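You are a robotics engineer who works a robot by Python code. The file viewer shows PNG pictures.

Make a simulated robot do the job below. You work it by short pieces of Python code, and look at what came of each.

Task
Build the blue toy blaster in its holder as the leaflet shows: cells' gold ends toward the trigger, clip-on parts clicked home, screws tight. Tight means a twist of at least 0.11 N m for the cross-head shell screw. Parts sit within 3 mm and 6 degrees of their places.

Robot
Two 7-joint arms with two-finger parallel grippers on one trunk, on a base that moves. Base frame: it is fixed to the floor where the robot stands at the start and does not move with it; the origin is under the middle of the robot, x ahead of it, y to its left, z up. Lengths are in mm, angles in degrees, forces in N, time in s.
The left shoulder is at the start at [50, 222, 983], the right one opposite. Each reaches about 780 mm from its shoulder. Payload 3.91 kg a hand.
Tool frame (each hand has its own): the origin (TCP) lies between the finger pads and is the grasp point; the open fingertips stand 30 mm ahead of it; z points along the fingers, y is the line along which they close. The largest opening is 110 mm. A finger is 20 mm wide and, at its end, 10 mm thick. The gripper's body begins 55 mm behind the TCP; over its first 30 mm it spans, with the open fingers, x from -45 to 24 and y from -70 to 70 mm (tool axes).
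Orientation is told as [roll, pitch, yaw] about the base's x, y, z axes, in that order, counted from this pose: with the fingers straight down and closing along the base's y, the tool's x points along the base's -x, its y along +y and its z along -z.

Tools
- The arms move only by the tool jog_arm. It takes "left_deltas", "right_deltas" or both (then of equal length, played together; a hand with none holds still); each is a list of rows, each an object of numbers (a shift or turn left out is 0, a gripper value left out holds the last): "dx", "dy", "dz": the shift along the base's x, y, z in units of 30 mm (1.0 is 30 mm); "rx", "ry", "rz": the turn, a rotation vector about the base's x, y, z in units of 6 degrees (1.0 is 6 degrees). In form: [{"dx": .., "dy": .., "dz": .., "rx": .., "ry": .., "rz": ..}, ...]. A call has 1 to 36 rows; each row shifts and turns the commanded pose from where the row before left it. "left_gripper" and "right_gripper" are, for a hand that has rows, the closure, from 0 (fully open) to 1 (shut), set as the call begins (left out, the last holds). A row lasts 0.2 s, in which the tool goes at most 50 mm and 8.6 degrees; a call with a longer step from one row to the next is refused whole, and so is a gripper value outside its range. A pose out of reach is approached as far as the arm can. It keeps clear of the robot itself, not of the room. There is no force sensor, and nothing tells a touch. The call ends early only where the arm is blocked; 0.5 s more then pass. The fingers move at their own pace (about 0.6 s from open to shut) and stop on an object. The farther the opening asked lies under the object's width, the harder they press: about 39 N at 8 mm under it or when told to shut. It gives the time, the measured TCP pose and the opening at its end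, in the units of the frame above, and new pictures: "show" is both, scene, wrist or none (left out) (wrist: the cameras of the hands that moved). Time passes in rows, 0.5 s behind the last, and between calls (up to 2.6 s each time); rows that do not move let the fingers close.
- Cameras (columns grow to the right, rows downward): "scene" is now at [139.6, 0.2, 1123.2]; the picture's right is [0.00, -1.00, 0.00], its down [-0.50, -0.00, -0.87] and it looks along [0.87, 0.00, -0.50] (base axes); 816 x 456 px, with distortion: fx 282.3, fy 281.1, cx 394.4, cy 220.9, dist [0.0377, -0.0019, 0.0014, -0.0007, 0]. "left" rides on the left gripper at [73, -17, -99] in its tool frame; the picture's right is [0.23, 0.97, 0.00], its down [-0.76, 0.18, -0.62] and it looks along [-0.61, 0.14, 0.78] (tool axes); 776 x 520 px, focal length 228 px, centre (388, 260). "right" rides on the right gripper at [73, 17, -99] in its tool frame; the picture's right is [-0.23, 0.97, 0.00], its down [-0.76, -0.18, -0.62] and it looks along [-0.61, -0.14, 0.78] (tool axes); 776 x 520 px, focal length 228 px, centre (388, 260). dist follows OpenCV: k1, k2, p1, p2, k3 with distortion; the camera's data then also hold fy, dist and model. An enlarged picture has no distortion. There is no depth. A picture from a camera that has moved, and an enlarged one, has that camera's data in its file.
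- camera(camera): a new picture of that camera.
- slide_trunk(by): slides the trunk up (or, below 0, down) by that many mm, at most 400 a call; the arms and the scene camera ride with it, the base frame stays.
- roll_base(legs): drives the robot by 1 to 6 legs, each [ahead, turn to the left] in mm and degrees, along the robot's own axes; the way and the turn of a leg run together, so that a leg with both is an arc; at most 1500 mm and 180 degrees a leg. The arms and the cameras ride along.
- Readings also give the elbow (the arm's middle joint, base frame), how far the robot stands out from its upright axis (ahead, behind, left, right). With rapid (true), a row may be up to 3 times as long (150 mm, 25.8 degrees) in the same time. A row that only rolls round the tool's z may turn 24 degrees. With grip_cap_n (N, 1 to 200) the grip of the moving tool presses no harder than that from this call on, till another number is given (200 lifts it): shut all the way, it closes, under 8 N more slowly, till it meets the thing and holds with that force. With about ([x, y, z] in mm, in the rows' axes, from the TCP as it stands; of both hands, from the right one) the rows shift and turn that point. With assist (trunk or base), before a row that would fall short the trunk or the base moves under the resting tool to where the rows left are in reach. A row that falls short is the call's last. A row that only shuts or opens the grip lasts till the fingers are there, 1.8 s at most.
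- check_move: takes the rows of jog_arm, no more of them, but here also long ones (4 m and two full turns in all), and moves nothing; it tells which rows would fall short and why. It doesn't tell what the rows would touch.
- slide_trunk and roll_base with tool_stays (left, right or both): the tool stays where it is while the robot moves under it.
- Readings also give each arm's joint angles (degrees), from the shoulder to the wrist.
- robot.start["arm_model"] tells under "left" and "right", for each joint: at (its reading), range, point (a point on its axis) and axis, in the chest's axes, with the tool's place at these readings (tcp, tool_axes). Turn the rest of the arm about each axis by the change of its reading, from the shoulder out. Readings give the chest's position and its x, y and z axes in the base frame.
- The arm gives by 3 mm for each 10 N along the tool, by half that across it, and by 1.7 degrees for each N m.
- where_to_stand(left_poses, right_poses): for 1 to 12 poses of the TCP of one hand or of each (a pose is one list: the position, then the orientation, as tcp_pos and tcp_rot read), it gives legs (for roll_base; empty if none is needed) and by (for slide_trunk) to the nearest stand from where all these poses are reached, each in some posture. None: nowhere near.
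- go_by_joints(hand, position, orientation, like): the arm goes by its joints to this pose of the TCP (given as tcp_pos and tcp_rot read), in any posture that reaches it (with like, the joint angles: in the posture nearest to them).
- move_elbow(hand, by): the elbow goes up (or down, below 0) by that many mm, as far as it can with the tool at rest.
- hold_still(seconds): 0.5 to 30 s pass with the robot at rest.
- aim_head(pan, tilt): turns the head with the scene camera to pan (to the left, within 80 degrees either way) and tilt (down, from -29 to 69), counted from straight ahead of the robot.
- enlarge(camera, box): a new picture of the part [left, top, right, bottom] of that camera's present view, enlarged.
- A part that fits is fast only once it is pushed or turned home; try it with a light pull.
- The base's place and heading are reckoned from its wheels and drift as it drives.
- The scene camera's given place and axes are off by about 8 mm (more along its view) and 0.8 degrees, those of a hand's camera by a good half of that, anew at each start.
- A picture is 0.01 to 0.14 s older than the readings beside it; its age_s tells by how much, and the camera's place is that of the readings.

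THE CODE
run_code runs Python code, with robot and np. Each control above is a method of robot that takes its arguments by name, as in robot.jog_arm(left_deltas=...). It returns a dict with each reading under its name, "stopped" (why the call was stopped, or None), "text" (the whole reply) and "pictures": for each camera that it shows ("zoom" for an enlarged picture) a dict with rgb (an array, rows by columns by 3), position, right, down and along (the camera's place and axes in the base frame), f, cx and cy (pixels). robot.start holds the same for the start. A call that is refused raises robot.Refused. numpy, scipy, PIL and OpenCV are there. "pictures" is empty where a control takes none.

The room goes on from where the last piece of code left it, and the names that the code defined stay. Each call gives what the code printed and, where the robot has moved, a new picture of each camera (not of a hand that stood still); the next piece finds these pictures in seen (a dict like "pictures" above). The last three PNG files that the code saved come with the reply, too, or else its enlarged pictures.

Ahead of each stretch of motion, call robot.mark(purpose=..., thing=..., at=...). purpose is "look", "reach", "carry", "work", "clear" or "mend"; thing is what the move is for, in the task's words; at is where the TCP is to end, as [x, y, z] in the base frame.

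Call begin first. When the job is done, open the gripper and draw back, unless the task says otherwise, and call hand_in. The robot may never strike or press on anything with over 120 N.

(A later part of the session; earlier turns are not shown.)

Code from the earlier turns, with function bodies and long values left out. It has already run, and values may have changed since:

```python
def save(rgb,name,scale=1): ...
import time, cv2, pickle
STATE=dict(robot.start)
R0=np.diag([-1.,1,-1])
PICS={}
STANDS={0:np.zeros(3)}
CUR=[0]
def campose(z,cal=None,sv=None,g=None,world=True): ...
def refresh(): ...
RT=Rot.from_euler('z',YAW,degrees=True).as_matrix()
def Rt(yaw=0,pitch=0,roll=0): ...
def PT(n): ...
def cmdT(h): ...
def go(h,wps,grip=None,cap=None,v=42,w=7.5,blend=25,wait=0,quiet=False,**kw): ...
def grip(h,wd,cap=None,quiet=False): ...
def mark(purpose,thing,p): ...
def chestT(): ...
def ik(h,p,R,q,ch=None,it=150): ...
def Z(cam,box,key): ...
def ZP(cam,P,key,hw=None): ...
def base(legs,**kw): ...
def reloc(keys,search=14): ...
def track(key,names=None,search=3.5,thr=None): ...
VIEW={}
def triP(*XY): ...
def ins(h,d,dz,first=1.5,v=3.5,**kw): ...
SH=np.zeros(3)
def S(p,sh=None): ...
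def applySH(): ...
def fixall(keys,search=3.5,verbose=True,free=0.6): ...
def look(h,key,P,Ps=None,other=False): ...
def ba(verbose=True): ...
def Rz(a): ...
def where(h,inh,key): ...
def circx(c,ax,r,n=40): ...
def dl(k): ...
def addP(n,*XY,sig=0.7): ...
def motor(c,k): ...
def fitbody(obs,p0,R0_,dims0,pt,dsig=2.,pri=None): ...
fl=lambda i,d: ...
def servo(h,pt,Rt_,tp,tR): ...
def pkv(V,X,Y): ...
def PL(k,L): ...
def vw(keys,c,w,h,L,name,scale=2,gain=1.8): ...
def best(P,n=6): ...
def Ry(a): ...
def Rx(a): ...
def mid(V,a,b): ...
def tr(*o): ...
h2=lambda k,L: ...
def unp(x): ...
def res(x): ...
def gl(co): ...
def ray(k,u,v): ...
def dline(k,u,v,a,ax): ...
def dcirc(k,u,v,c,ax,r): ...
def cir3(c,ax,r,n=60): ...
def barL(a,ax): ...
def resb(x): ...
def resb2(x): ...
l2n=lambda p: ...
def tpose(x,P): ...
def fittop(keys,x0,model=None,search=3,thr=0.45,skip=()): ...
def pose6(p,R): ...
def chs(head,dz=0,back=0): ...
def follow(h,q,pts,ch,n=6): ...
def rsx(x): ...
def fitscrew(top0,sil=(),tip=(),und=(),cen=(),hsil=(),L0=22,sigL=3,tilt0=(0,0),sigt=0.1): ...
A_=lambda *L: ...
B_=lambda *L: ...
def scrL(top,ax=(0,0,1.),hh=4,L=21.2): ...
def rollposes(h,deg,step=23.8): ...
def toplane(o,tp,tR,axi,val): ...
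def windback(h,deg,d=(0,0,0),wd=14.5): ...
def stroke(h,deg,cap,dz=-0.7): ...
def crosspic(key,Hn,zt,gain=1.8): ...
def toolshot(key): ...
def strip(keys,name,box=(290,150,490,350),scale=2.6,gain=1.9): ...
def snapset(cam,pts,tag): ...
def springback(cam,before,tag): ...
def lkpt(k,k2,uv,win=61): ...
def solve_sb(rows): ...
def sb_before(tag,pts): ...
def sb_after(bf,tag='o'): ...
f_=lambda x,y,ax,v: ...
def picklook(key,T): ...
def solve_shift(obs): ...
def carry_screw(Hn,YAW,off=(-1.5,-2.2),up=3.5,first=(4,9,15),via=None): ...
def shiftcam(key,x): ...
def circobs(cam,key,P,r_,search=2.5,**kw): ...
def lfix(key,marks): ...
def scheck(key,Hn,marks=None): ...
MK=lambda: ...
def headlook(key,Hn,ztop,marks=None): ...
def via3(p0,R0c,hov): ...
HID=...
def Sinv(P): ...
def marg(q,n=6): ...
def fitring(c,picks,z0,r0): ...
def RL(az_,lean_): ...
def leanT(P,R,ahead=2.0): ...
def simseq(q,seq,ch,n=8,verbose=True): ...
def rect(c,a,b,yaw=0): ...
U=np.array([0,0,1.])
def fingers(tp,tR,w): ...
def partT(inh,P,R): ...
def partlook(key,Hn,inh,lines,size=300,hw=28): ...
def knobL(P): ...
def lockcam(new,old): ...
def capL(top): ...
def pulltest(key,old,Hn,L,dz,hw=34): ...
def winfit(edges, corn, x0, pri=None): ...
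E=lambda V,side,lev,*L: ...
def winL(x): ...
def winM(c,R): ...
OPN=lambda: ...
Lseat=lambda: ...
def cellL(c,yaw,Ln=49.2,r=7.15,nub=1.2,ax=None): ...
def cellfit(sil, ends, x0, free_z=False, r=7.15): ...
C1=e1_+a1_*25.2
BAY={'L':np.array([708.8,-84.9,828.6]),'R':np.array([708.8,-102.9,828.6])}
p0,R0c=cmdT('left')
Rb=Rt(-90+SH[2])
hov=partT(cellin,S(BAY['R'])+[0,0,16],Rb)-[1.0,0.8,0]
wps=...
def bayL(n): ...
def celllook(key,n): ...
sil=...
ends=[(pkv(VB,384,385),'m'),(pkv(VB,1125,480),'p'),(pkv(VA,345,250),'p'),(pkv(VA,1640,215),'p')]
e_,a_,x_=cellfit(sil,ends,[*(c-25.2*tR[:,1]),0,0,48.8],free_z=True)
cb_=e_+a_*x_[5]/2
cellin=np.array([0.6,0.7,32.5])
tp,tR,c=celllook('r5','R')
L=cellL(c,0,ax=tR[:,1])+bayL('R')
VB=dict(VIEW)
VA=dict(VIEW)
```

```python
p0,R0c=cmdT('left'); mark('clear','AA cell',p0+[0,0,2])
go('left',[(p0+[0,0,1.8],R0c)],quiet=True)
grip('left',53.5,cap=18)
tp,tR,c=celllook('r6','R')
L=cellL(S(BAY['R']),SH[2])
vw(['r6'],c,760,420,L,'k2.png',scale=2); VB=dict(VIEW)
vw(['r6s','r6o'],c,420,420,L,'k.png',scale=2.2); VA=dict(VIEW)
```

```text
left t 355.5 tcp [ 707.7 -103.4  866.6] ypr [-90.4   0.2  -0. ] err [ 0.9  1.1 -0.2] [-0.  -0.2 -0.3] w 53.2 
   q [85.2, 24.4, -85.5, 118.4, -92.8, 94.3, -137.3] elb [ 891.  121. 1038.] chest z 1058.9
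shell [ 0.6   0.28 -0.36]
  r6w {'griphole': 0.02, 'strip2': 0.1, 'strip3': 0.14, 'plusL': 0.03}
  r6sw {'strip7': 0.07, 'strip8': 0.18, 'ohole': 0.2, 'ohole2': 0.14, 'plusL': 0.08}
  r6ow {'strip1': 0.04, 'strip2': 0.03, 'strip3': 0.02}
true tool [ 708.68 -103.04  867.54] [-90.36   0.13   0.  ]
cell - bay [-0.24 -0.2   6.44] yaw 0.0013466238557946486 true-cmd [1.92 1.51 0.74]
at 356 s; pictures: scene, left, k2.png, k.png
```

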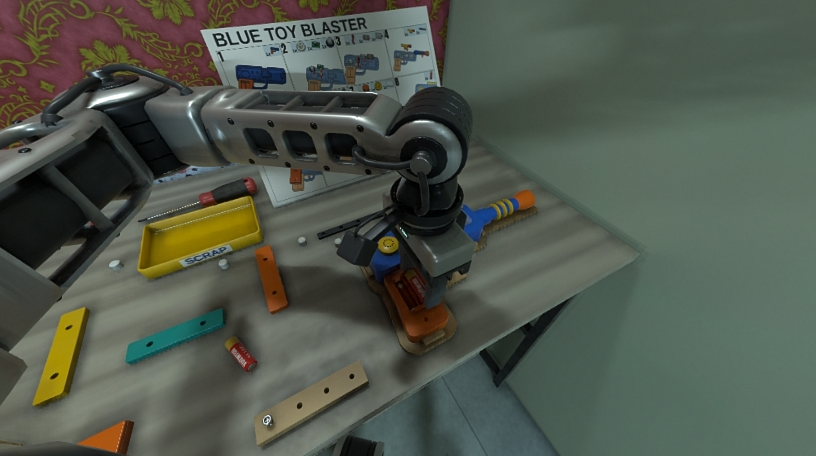

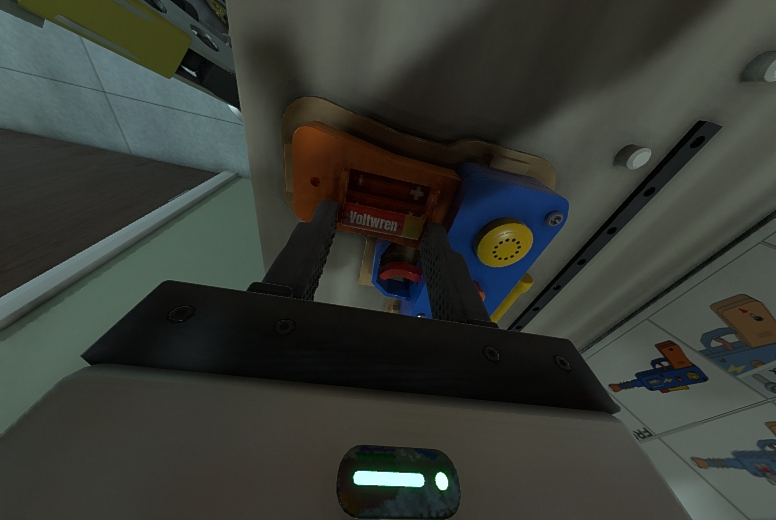

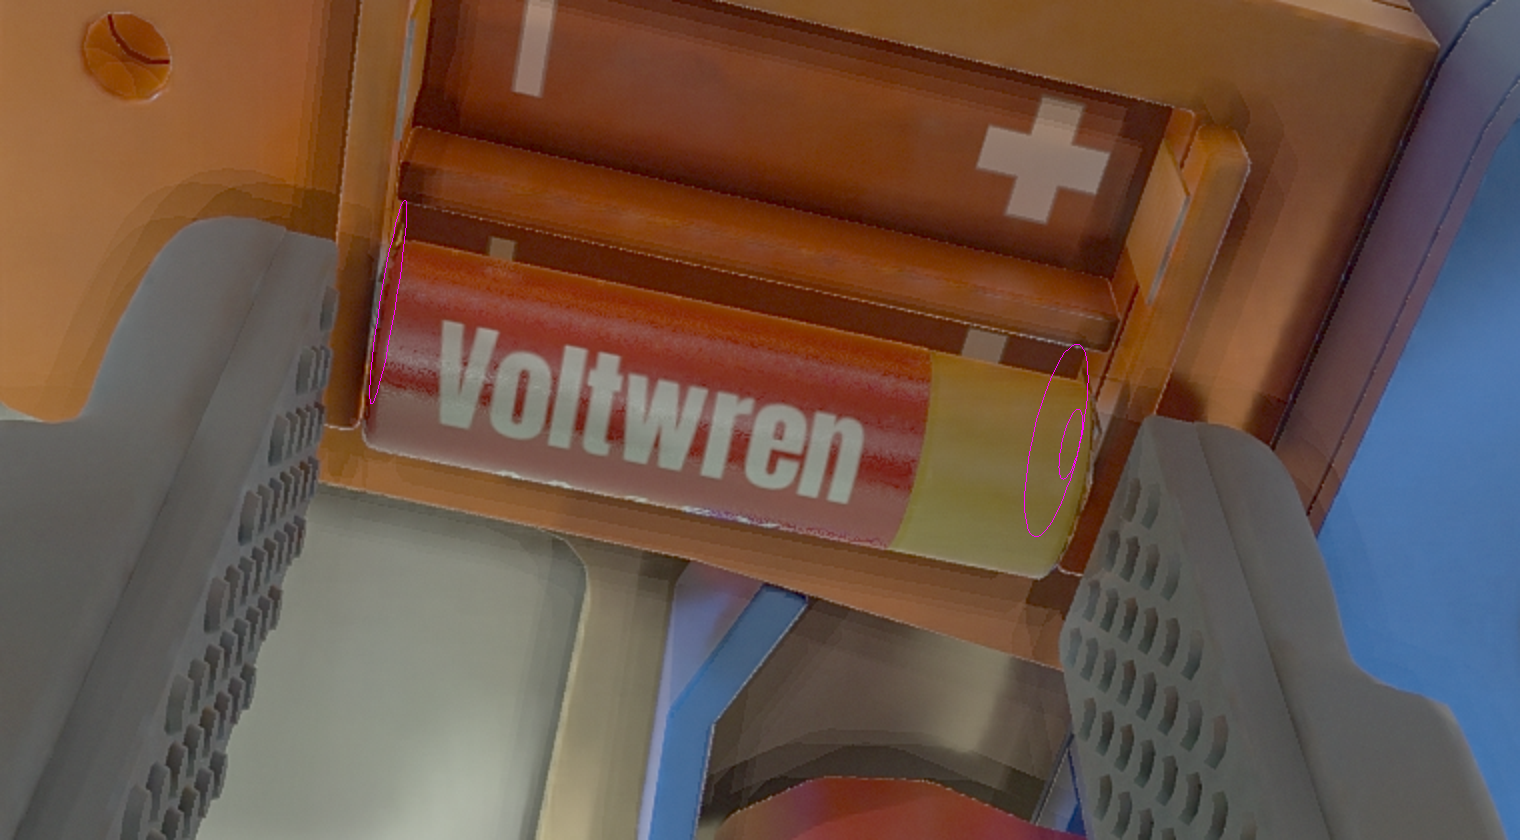

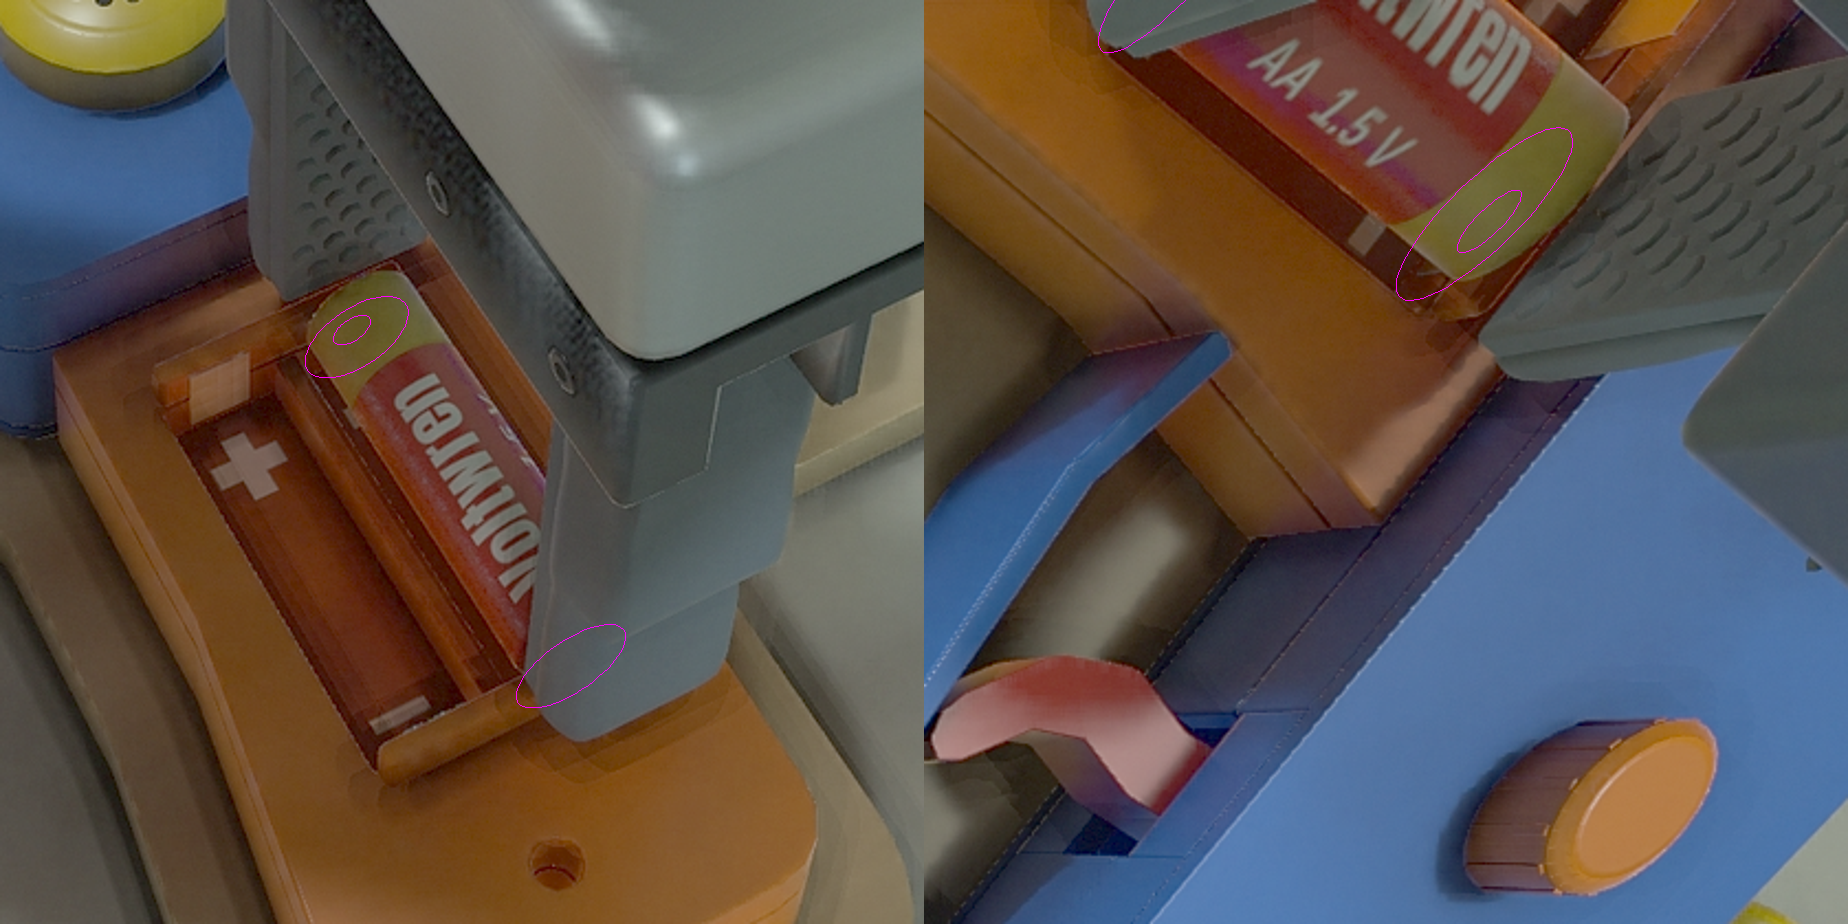

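```python
sil=[pkv(VB,*p) for p in((420,243),(1060,376),(390,453),(1020,574))]+[pkv(VA,*p) for p in((1200,60),(1445,268),(1520,30),(1615,102),(325,362),(510,652))]
e_,a_,x_=cellfit(sil,[],[*(c-25.2*tR[:,1]),0,0,48.8],free_z=True); cb_=e_+a_*x_[5]/2; print(cb_-S(BAY['R']))
p0,R0c=cmdT('left'); offz=0.0
B_R=S(BAY['R']); dxy=(B_R-tp)[:2]; print(dxy)
up=np.r_[p0[:2]+dxy*0.8,835.0+7.1+30+4]
mark('work','AA cell',np.r_[up[:2],861])
go('left',[(up,R0c)],v=8,quiet=True)
grip('left',22,quiet=True)
go('left',[(np.r_[up[:2],862.0],R0c)],v=3.5,wait=1)
tp,tR,c=celllook('r7','R')
L=cellL(S(BAY['R']),SH[2])
vw(['r7'],S(BAY['R']),760,420,L,'k2.png',scale=2); VB=dict(VIEW)
vw(['r7s','r7o'],S(BAY['R']),420,420,L,'k.png',scale=2.2); VA=dict(VIEW)
```

```text
[ 760.99 -102.21  834.98   -0.35   -0.36   48.8     6.9 ] [ 1.8  2.1  0.7  0.3 -1.1 -0.9 -2.6  1.1 -2.  -1.1 -0.  -0.1  0.  -1.7]
[75.7  -0.12  6.23]
[1.01 0.8 ]
left t 359.6 tcp [ 708.5 -103.   865.8] ypr [-90.4  -0.   -0.3] err [0.9 0.9 3.8] [-0.3  0.  -0.3] w 22.4 
   q [84.9, 24.7, -85.7, 118.4, -93.3, 94.0, -137.6] elb [ 889.  124. 1037.] chest z 1059.0
shell [ 0.56  0.43 -0.4 ]
  r7w {'griphole': 0.01, 'strip2': 0.09, 'strip3': 0.14, 'plusL': 0.02}
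  r7sw {'strip7': 0.07, 'strip8': 0.14, 'ohole': 0.09, 'ohole2': 0.08, 'plusL': 0.03}
  r7ow {'strip1': 0.07, 'strip2': 0.12, 'strip3': 0.05}
true tool [ 709.65 -102.6   865.56] [-90.42   0.04  -0.23]
cell - bay [ 0.69 -0.09  4.46] yaw -0.014401709291552545 true-cmd [2.08 1.31 3.56]
at 360 s; pictures: scene, left, k2.png, k.png
```

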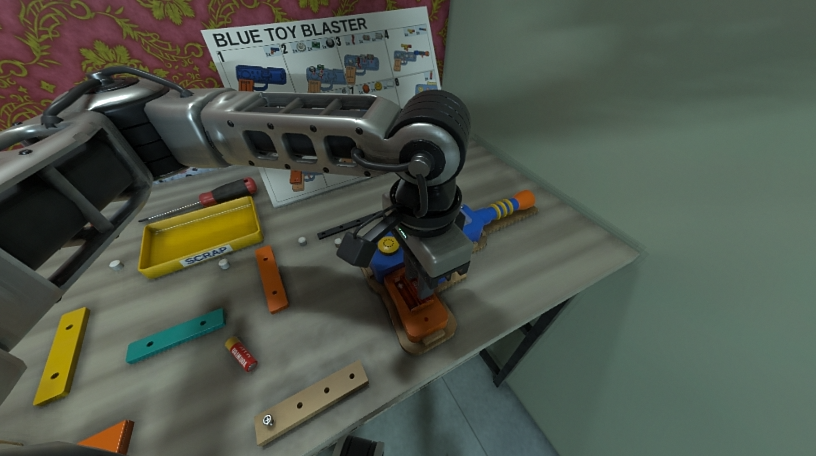

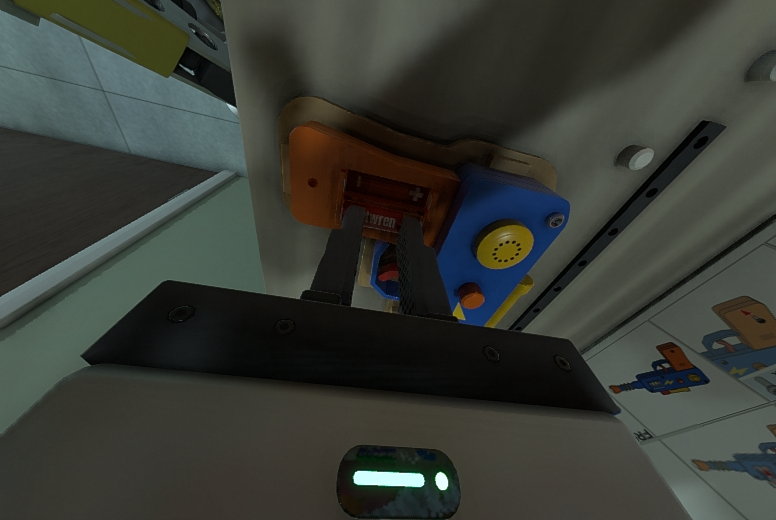

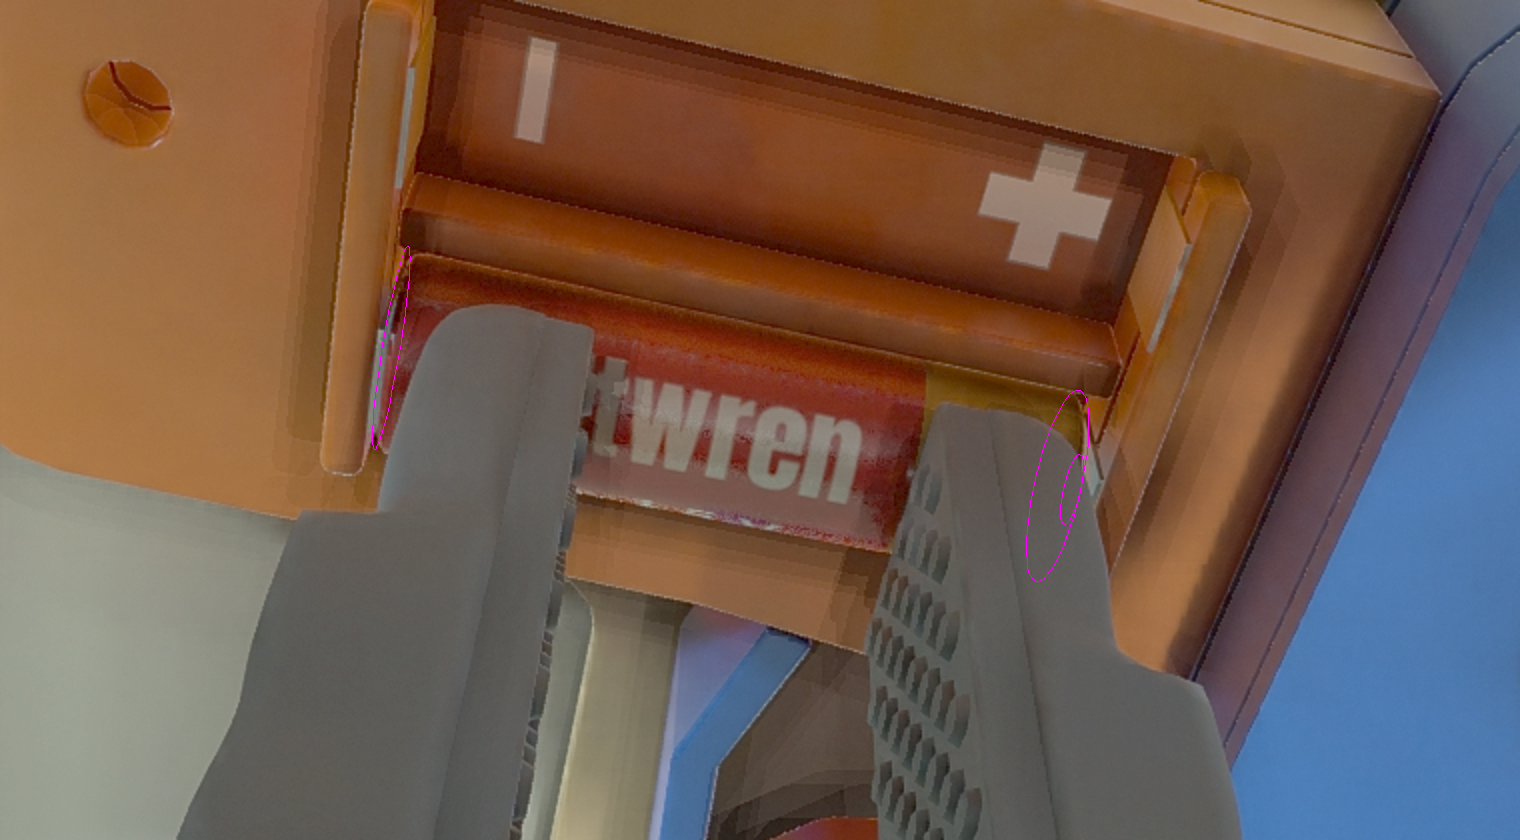

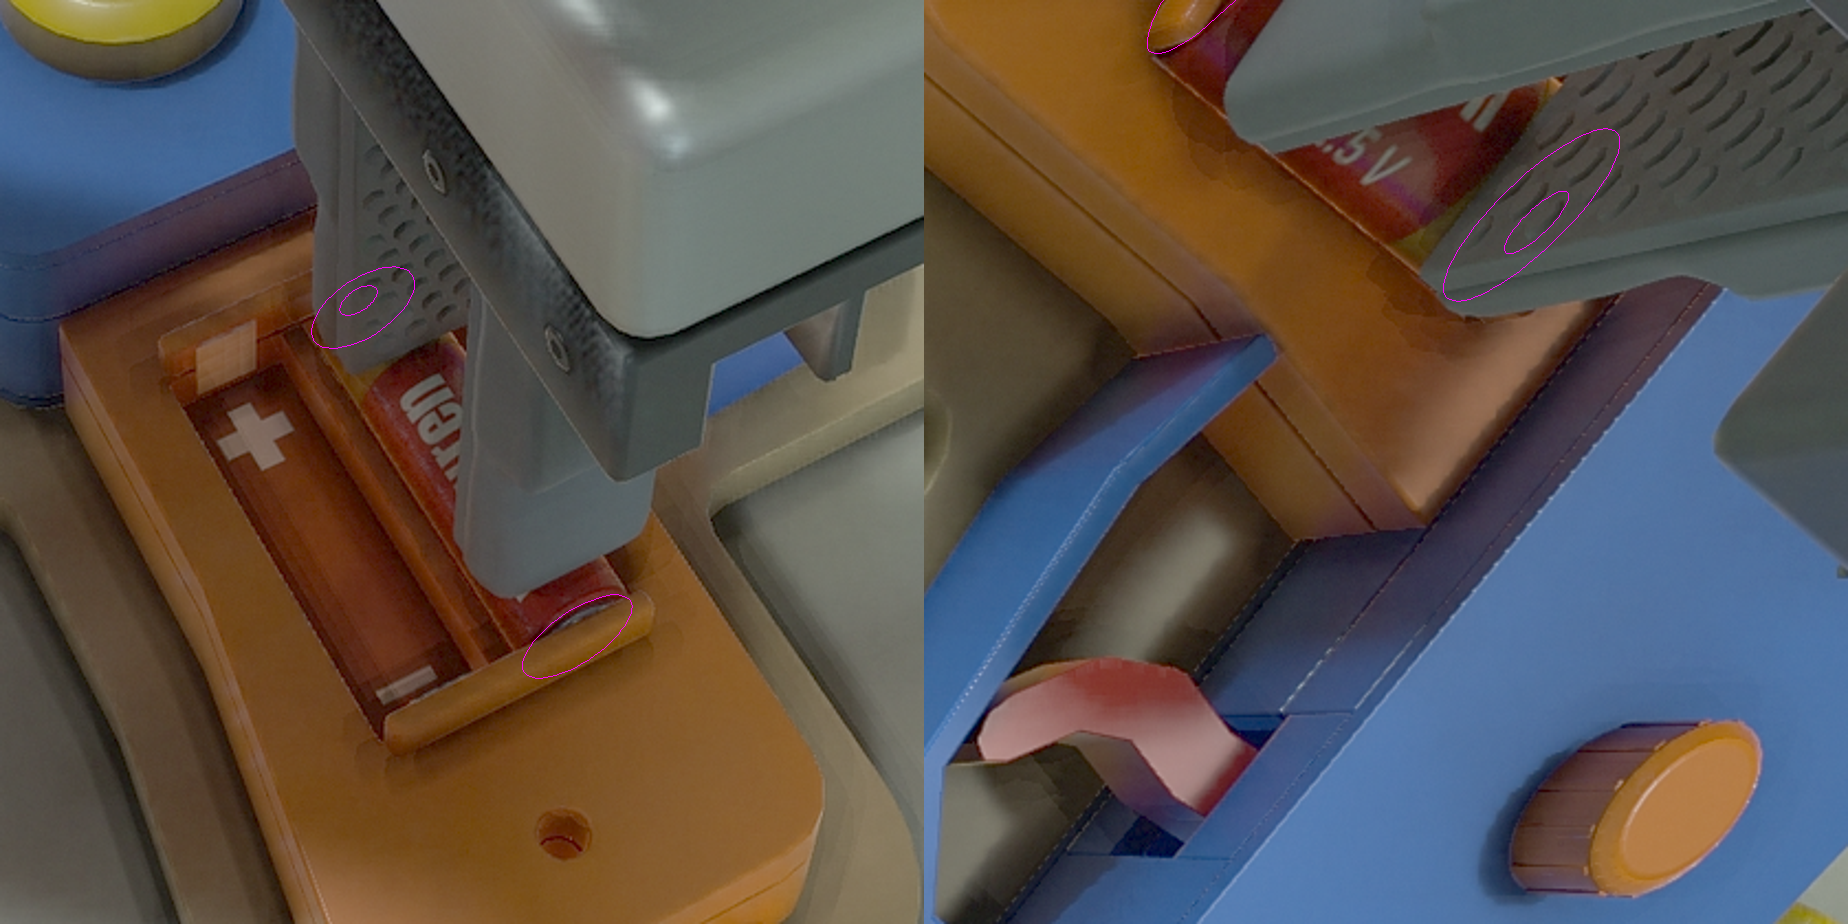

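```python
p0,R0c=cmdT('left'); pm=np.array([715,-70,905.])
mark('clear','AA cell',pm)
go('left',[(p0+[0,0,20],R0c),(pm,R0c)],blend=10,grip=22)
tp,tR,c=celllook('r8','R')
L=cellL(S(BAY['R']),SH[2])
vw(['r8','r8s','r8o'],S(BAY['R']),460,420,L,'k.png',scale=1.4); VA=dict(VIEW)
print({k:STATE[k] for k in STATE if 'stand' in k or 'robot' in k}); print(STANDS)
print([(k,PICS[k]['cam'],round(PICS[k]['f']),PICS[k]['grp'][1]) for k in PICS if PICS[k]['f']<400][:60])
```

```text
left t 360.7 tcp [716.9 -68.8 903.5] ypr [-90.3  -0.   -0.2] err [ 1.9  1.2 -1.5] [-0.2  0.  -0.2] w 22.4 
   q [88.4, 31.0, -80.9, 124.9, -86.5, 97.5, -137.0] elb [ 898.  151. 1055.] chest z 1058.8
shell [ 0.45  0.58 -0.48]
  r8w {'griphole': 0.02, 'strip2': 0.12, 'strip3': 0.05, 'strip7': 0.04, 'strip8': 0.05}
  r8sw {'strip7': 0.04, 'ohole': 0.06, 'ohole2': 0.09}
  r8ow {'strip1': 0.01, 'strip2': 0.09, 'strip3': 0.1, 'strip7': 0.13}
true tool [718.31 -67.39 903.62] [-90.4    0.    -0.17]
cell - bay [ 9.37 34.92 42.52] yaw 0.07643702089717752 true-cmd [ 3.31  2.61 -1.38]
{'robot x, y, heading': [437.1, -42.5, -54.2], 'stands out': [374.0, 293.0, 419.0, 512.0]}
{0: array([0., 0., 0.]), 1: array([-4.5 ,  2.69,  0.12]), 2: array([-3.76,  3.83, -0.23])}
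[('sw', 'scene', 300, 0.0), ('sl', 'scene', 380, 0.0), ('rl', 'right', 385, 0.0), ('rfull', 'right', 228, 5.4), ('s2', 'scene', 285, 7.0), ('_fullscene', 'scene', 285, 360.7), ('_fullright', 'right', 228, 360.7), ('_fullleft', 'left', 228, 360.7), ('l28_0', 'left', 354, 69.6), ('l28_1', 'left', 354, 69.9), ('l28_2', 'left', 354, 70.2), ('l29w', 'left', 354, 71.7), ('l30w', 'left', 354, 76.3), ('l31w', 'left', 354, 80.6), ('l32w', 'left', 354, 81.4), ('l33w', 'left', 354, 82.7), ('l37w', 'left', 354, 96.8), ('l38', 'left', 354, 97.5), ('l38b', 'left', 354, 98.3), ('l39w', 'left', 354, 99.6), ('l42w', 'left', 354, 112.0), ('l43w', 'left', 354, 113.8), ('l47w', 'left', 354, 127.6), ('l48w', 'left', 354, 129.4), ('l50w', 'left', 354, 133.3), ('l51w', 'left', 354, 133.3), ('l52w', 'left', 354, 135.3), ('l53w', 'left', 354, 137.9), ('l54w', 'left', 354, 139.0), ('l55w', 'left', 354, 140.5), ('l57w', 'left', 354, 148.0), ('l58w', 'left', 354, 149.2), ('l59w', 'left', 354, 151.1), ('l60w', 'left', 354, 155.9), ('l61w', 'left', 354, 157.0), ('l62w', 'left', 354, 158.1), ('l63w', 'left', 354, 159.4), ('l64w', 'left', 354, 162.6), ('l65w', 'left', 354, 166.5), ('l66w', 'left', 354, 170.9), ('l67w', 'left', 354, 174.8), ('l68w', 'left', 354, 178.6), ('l69w', 'left', 354, 182.6), ('l70w', 'left', 354, 187.3), ('l71w', 'left', 354, 190.9), ('l72w', 'left', 354, 193.8), ('l73w', 'left', 354, 194.8), ('l74w', 'left', 354, 197.8), ('l74f', 'left', 228, 197.8), ('l75w', 'left', 354, 198.4), ('l76w', 'left', 354, 201.9), ('l77w', 'left', 354, 203.5), ('l78w', 'left', 354, 208.6), ('l79w', 'left', 354, 209.8), ('l80w', 'left', 354, 211.5), ('l81w', 'left', 354, 218.9), ('l82w', 'left', 354, 242.1), ('l83w', 'left', 354, 249.3), ('l84w', 'left', 354, 255.6), ('l85w', 'left', 354, 256.7)]
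at 361 s; pictures: scene, left, k.png
```

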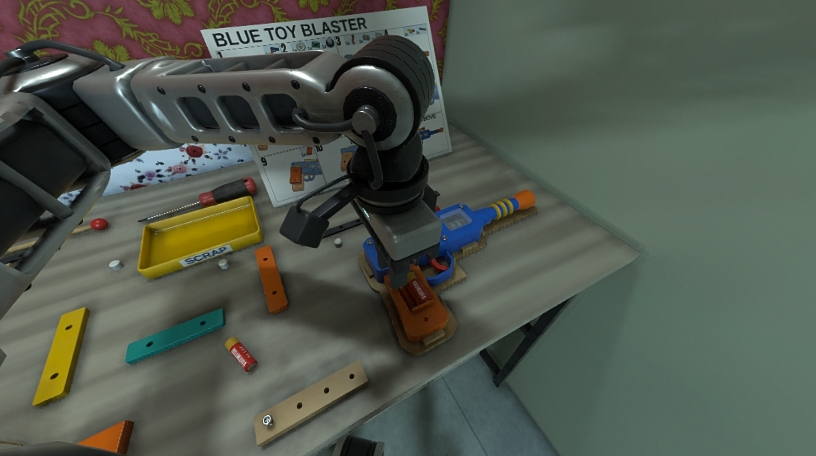

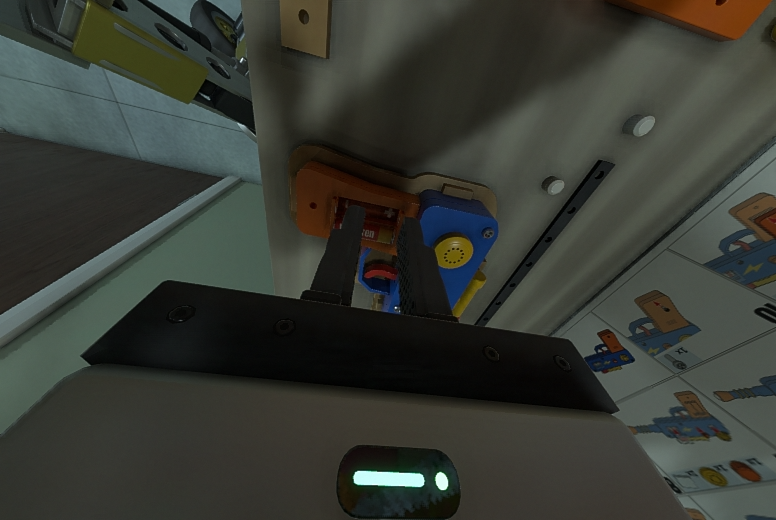

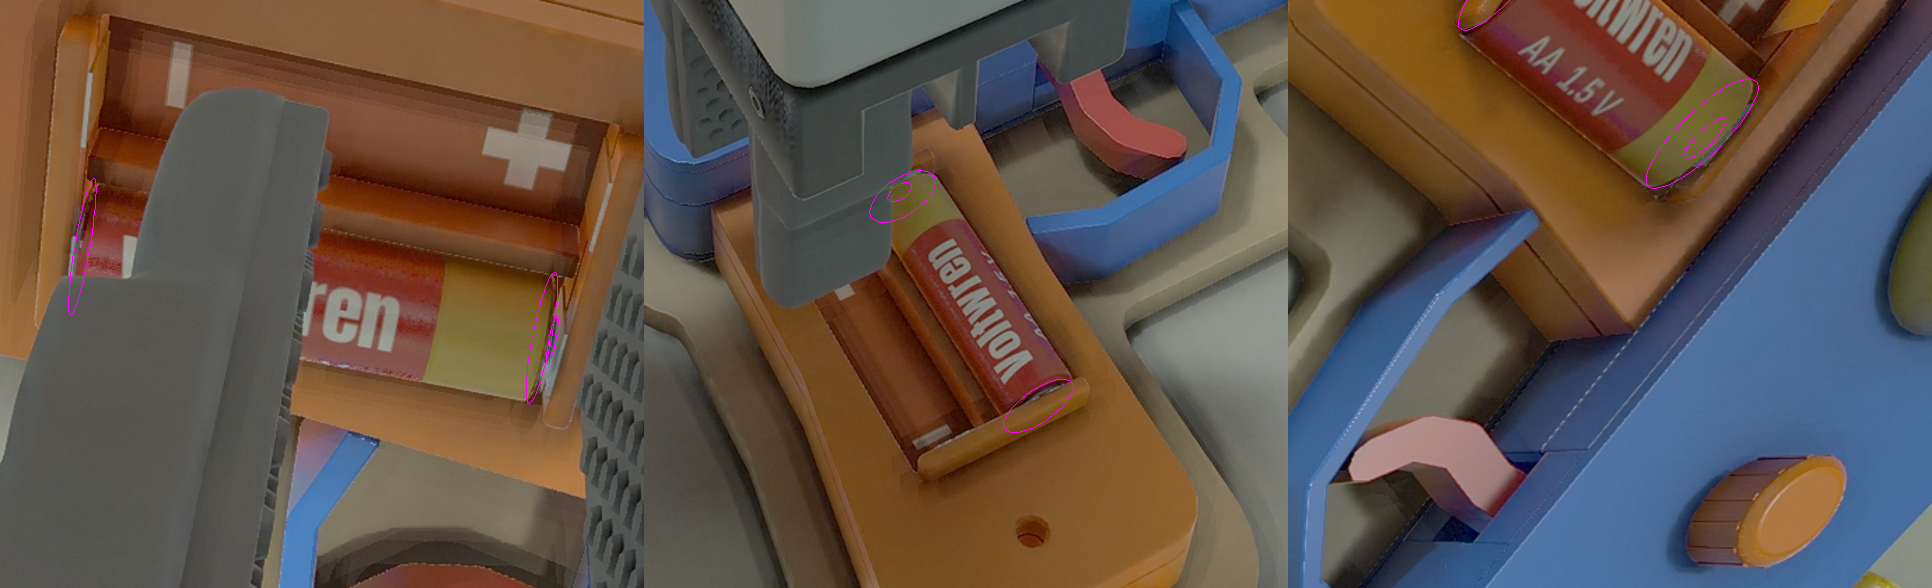

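```python
P0=robot.start['pictures']; print(P0.keys(), robot.start['stands out'])
def foot(c,h,ah=300,be=300,hw=270): return np.array([np.r_[np.array(c)+Rz(h)[:2,:2]@[a,b],0] for a,b in((ah,hw),(ah,-hw),(-be,-hw),(-be,hw),(ah,hw))])
cn=np.array([428,76])+Rz(-39.3)[:2,:2]@[-200,0]
ims=[]
for cam in P0:
    z_=P0[cam]; im=np.ascontiguousarray(np.clip(np.asarray(z_['rgb'])*1.4,0,255).astype(np.uint8)); Rc_m=np.array([z_['right'],z_['down'],z_['along']]).T
    for F,col in((foot([428,76],-39.3),(0,255,0)),(foot(cn,-39.3),(255,0,255))):
        for a,b in zip(F[:-1],F[1:]):
            for t in np.linspace(0,1,60):
                q_=(RT@(a*(1-t)+b*t)-np.array(z_['position']))@Rc_m
                if q_[2]>50: cv2.circle(im,(int(z_['cx']+z_['f']*q_[0]/q_[2]),int(z_['cy']+z_['f']*q_[1]/q_[2])),1,col,-1)
    save(im,'st_'+cam+'.png',scale=1.6)
```

```text
dict_keys(['scene', 'right', 'left']) [432.0, 293.0, 391.0, 483.0]
at 361 s; pictures: st_scene.png, st_right.png, st_left.png
```

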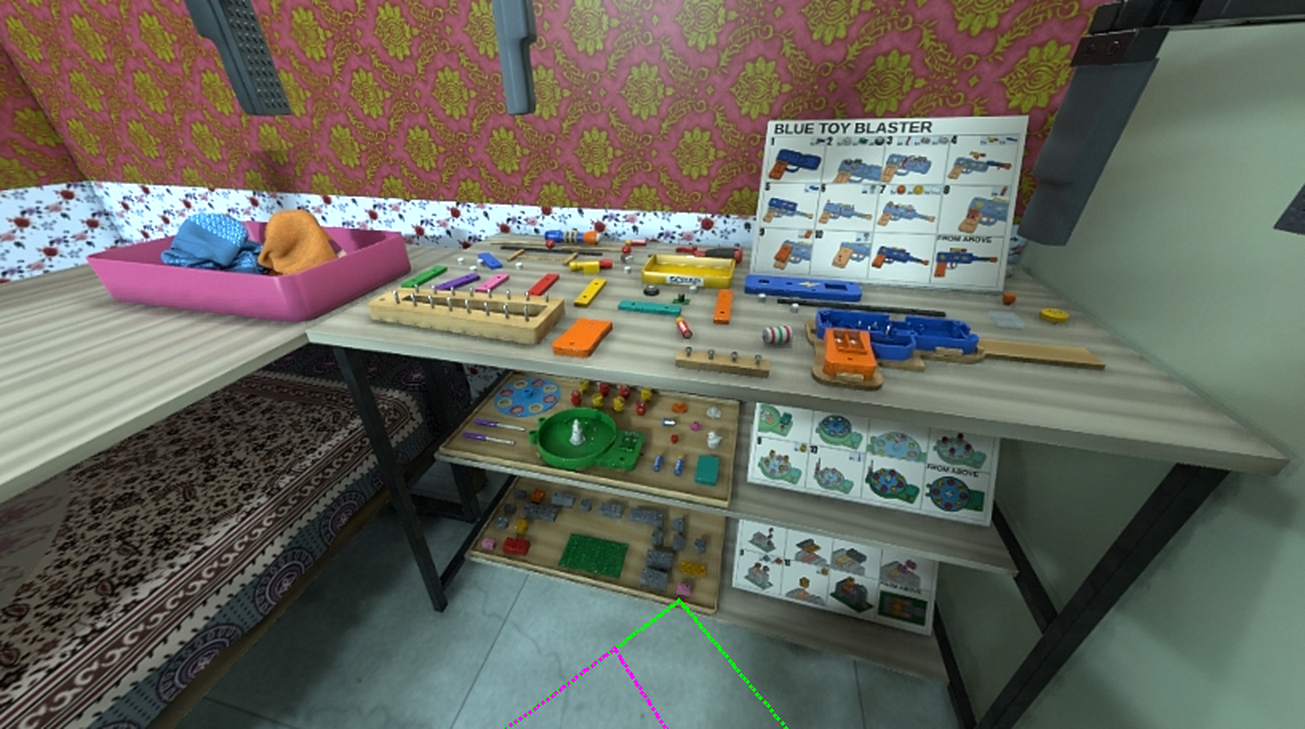

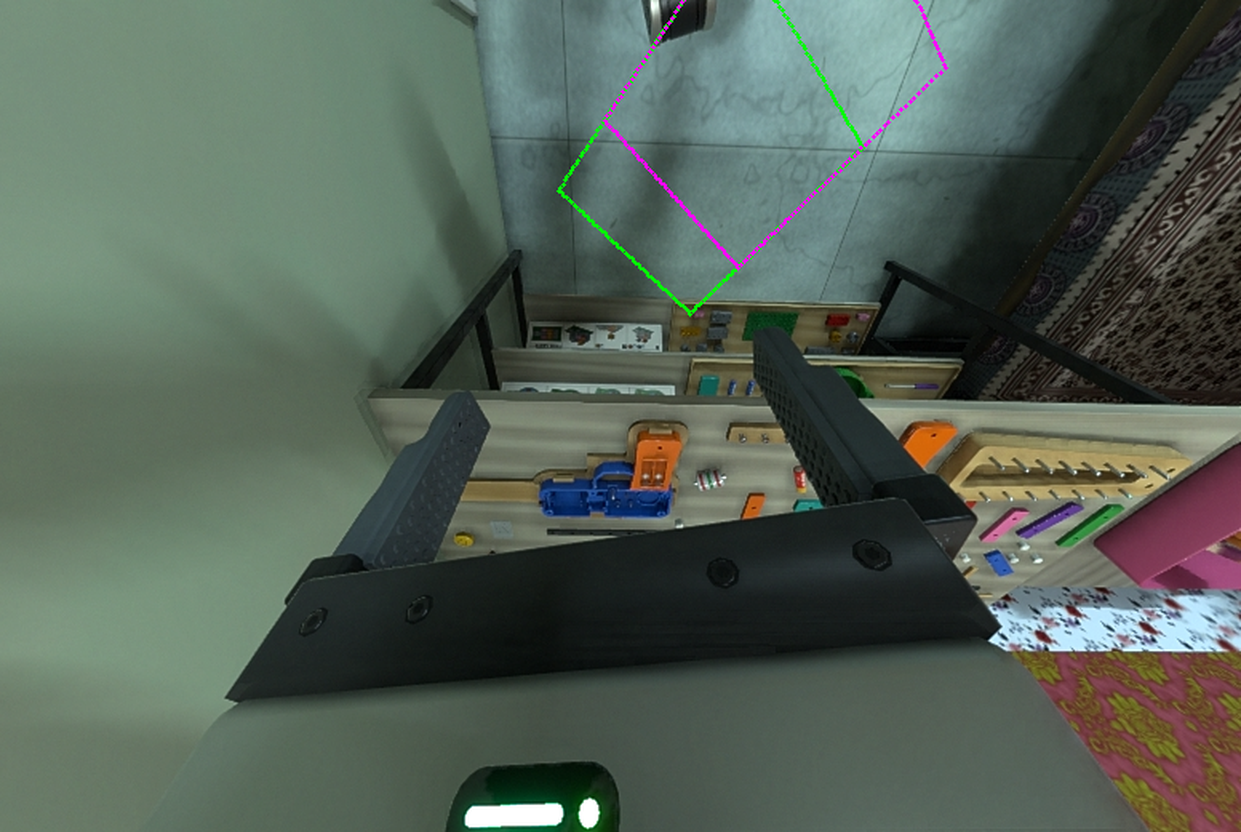

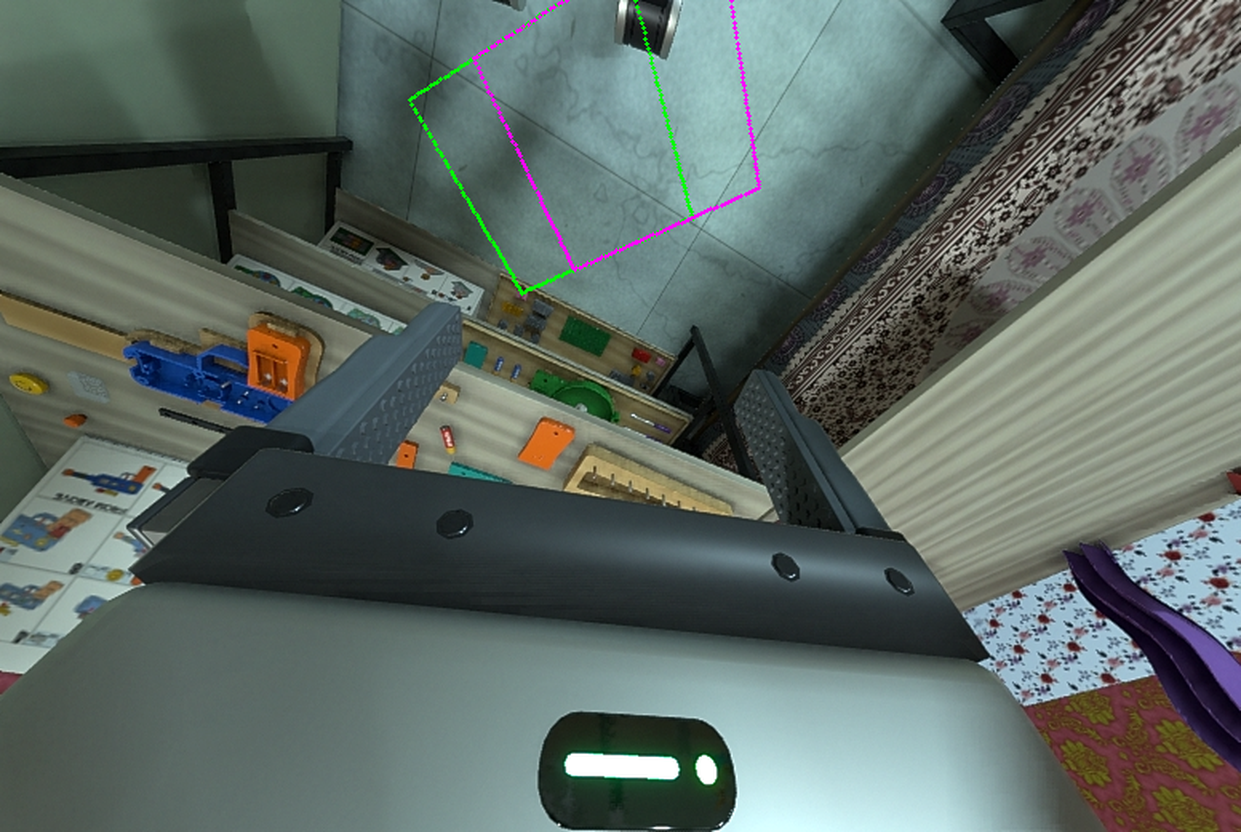

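```python
c_,Rc_=chestT()
for back in (170,210):
    print('back',back)
    q=STATE['left_joint angles']; p0,R0c=cmdT('left')
    for b in np.linspace(0,back,10): ch=(c_-Rc_[:,0]*b,Rc_); q,e,el,wr=ik('left',p0,R0c,q,ch)
    print(q.round(0),el.round(0))
    seq=[('',p0,R0c),('cell1',np.array([745,130,840.]),Rt(-66)),('bay',np.array([709,-85,866.]),Rt(-90)),('cover',np.array([690,272,835.]),Rt(0)),('cov up',np.array([690,272,900.]),Rt(0)),('grip',np.array([700,-92,863.]),Rt(0)),('screw',np.array([654.6,108.6,850.]),Rt(90)),('hole',np.array([665,-89.5,880.]),Rt(180)),('hole',np.array([665,-89.5,880.]),Rt(215))]
    simseq(q,seq,ch)
```

```text
back 170
[  90.   22.  -83.   84.  -91.   97. -168.] [ 754.  214. 1059.]
cell1      [  80.   62.  -84.  119.  -96.   90. -149.] e0.0 elb [ 758.  418. 1033.] min z 1033
bay        [  86.   19.  -85.   82.  -94.   93. -168.] e0.0 elb [ 748.  200. 1040.] min z 1031
cover      [ 75.  95. -85. 143. -97.  83. -92.] e0.0 elb [ 662.  557. 1062.] min z 1030
cov up     [ 83.  95. -75. 144. -83.  94. -92.] e0.0 elb [ 660.  558. 1065.] min z 1063
grip       [ 84.  17. -82.  81. -97.  95. -77.] e0.0 elb [ 744.  193. 1031.] min z 1031
screw      [ 75.  52. -78. 131. -97.  96.  27.] e0.0 elb [ 767.  373. 1013.] min z 1013
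hole       [ 81.  15. -76.  87. -99. 101. 109.] e0.0 elb [ 738.  185. 1019.] min z 1010
hole       [  80.   15.  -75.   87. -100.  102.  144.] e0.0 elb [ 737.  184. 1014.] min z 1014
back 210
[  95.   20.  -91.   74.  -86.   91. -172.] [ 718.  227. 1061.]
cell1      [  89.   57.  -94.  109.  -92.   85. -154.] e0.0 elb [ 736.  417. 1054.] min z 1054
bay        [  95.   16.  -98.   71.  -85.   84. -172.] e12.4 elb [ 711.  212. 1058.] min z 1055
cover      [  99.   88. -107.  136.  -96.   84.  -92.] e0.0 elb [ 659.  557. 1058.] min z 1058
cov up     [107.  88. -99. 136. -84.  95. -92.] e0.0 elb [ 658.  558. 1065.] min z 1058
grip       [ 95.  12. -99.  68. -83.  84. -86.] e0.0 elb [ 701.  195. 1080.] min z 1078
screw      [ 101.   49. -106.  122.  -88.   79.   22.] e0.0 elb [ 741.  379. 1093.] min z 1083
hole       [ 100.   12. -103.   75.  -78.   82.  100.] e0.0 elb [ 697.  195. 1106.] min z 1096
hole       [ 101.   11. -105.   75.  -76.   81.  135.] e0.0 elb [ 696.  194. 1112.] min z 1106
at 361 s; pictures: none, as the robot has not moved
```

```python
p0,R0c=cmdT('left'); pm=np.array([728,-15,905.])
mark('reach','AA cell',np.r_[C1[:2],840])
go('left',[(pm,Rt(-5))],grip=62,w=8.2)
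base([[-200,0]],tool_stays='left')
print(chestT()[0])
```

```text
left t 363.5 tcp [729.8 -14.8 904.1] ypr [-5.  -0.  -0.1] err [ 1.8  0.2 -0.9] [-0.1  0.  -0. ] w 62.1 
   q [90.8, 42.6, -82.4, 134.7, -84.0, 95.3, -53.2] elb [ 906.  211. 1065.] chest z 1059.5
None [319.4, 120.4, -54.5] [541.0, 293.0, 417.0, 512.0]
left t 367.8 tcp [729.6 -15.3 905.5] ypr [-5.2 -0.  -0.1] err [0. 0. 0.] [0. 0. 0.] w 62.1 
   q [90.1, 29.6, -83.6, 86.8, -90.3, 96.4, -88.6] elb [ 744.  271. 1062.] chest z 1058.3
right t 367.8 tcp [ 350.8 -210.4 1105.2] ypr [-54.5  -0.1   0.1] err [0. 0. 0.] [0. 0. 0.] w 15.4 
   q [-6.3, 131.7, 34.2, 111.5, -42.6, 93.6, -126.3] elb [  67. -193. 1261.] chest z 1058.3
[ 272.95  202.06 1058.3 ]
at 368 s; pictures: scene, right, left
```

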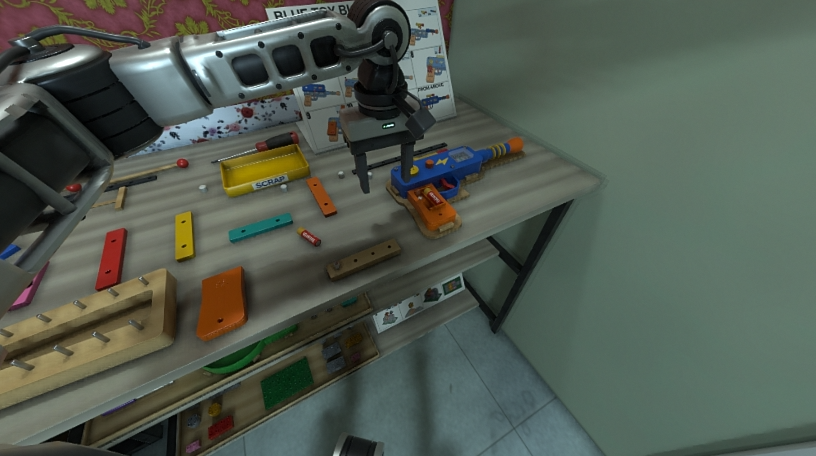

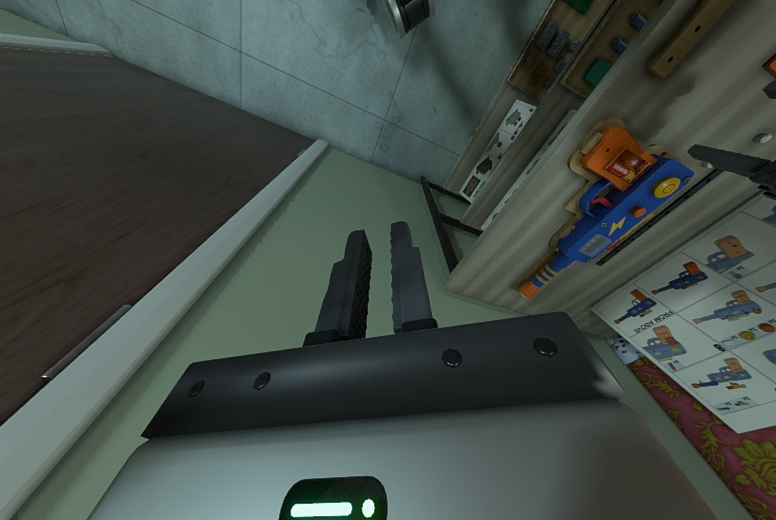

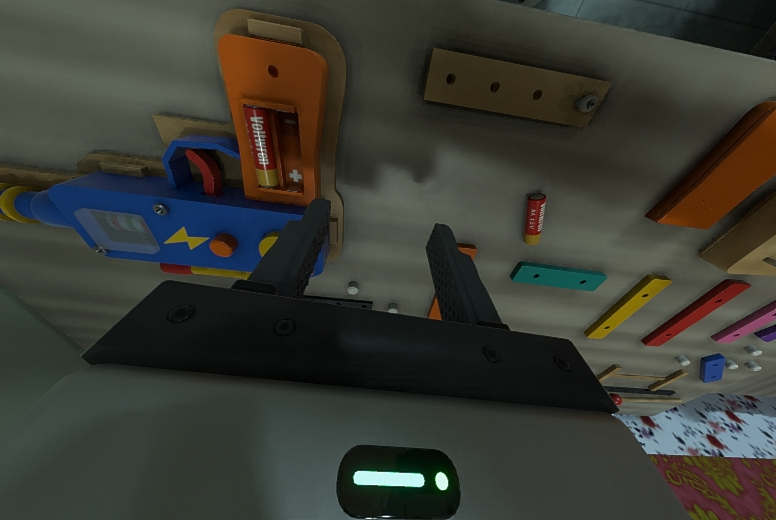

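```python
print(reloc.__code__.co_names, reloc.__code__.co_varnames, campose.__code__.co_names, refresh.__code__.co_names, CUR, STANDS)
HID|={'plusR','minusR'}
stat=['strip1','strip2','strip3','strip7','strip8','ohole','ohole2','teal','teal2','yel1','yel2']
ZP('scene',[PT(n) for n in('strip1','strip8','griphole','ohole')],'t0a'); ZP('scene',[PT(n) for n in('teal','teal2','yel1','yel2')],'t0b')
ZP('right',[PT(n) for n in('strip1','strip8','griphole')],'t0c')
Z('left',[180,20,420,220],'t0d'); Z('left',[480,220,720,380],'t0e')
for k in('t0a','t0b','t0c','t0d','t0e'):
    print(k,{n:tuple(np.round(b,2)) for n,(uv,b) in track(k,None,6).items()})
```

```text
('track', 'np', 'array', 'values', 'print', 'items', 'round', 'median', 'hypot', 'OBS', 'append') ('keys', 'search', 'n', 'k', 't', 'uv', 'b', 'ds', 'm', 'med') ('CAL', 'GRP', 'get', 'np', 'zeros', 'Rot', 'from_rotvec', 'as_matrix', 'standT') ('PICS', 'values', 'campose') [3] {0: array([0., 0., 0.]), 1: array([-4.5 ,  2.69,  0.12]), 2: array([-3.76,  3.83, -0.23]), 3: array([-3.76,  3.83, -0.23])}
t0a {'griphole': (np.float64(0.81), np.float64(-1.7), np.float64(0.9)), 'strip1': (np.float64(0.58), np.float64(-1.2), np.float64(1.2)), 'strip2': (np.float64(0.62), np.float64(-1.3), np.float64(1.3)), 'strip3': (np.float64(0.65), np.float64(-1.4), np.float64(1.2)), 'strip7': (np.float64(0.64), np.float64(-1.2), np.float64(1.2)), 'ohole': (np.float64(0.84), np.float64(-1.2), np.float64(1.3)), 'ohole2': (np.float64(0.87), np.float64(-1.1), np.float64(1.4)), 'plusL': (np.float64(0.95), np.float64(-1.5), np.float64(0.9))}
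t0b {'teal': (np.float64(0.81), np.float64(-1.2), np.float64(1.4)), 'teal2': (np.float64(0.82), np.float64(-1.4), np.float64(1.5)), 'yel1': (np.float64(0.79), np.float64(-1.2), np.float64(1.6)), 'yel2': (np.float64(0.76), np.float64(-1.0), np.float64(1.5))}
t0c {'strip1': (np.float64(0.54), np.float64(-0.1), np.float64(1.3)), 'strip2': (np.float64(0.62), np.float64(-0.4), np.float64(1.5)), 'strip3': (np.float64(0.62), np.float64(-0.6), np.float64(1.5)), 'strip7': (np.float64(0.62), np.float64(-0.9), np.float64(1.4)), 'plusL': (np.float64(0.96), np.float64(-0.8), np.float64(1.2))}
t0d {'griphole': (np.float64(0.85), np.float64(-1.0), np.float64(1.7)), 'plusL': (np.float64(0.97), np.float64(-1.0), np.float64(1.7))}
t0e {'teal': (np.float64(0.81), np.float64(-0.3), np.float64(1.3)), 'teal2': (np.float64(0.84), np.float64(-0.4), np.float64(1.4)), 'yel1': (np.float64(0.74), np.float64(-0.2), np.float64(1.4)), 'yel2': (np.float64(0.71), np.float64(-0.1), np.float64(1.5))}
at 368 s; pictures: 1568_zoom.png, 1569_zoom.png, 1570_zoom.png
```

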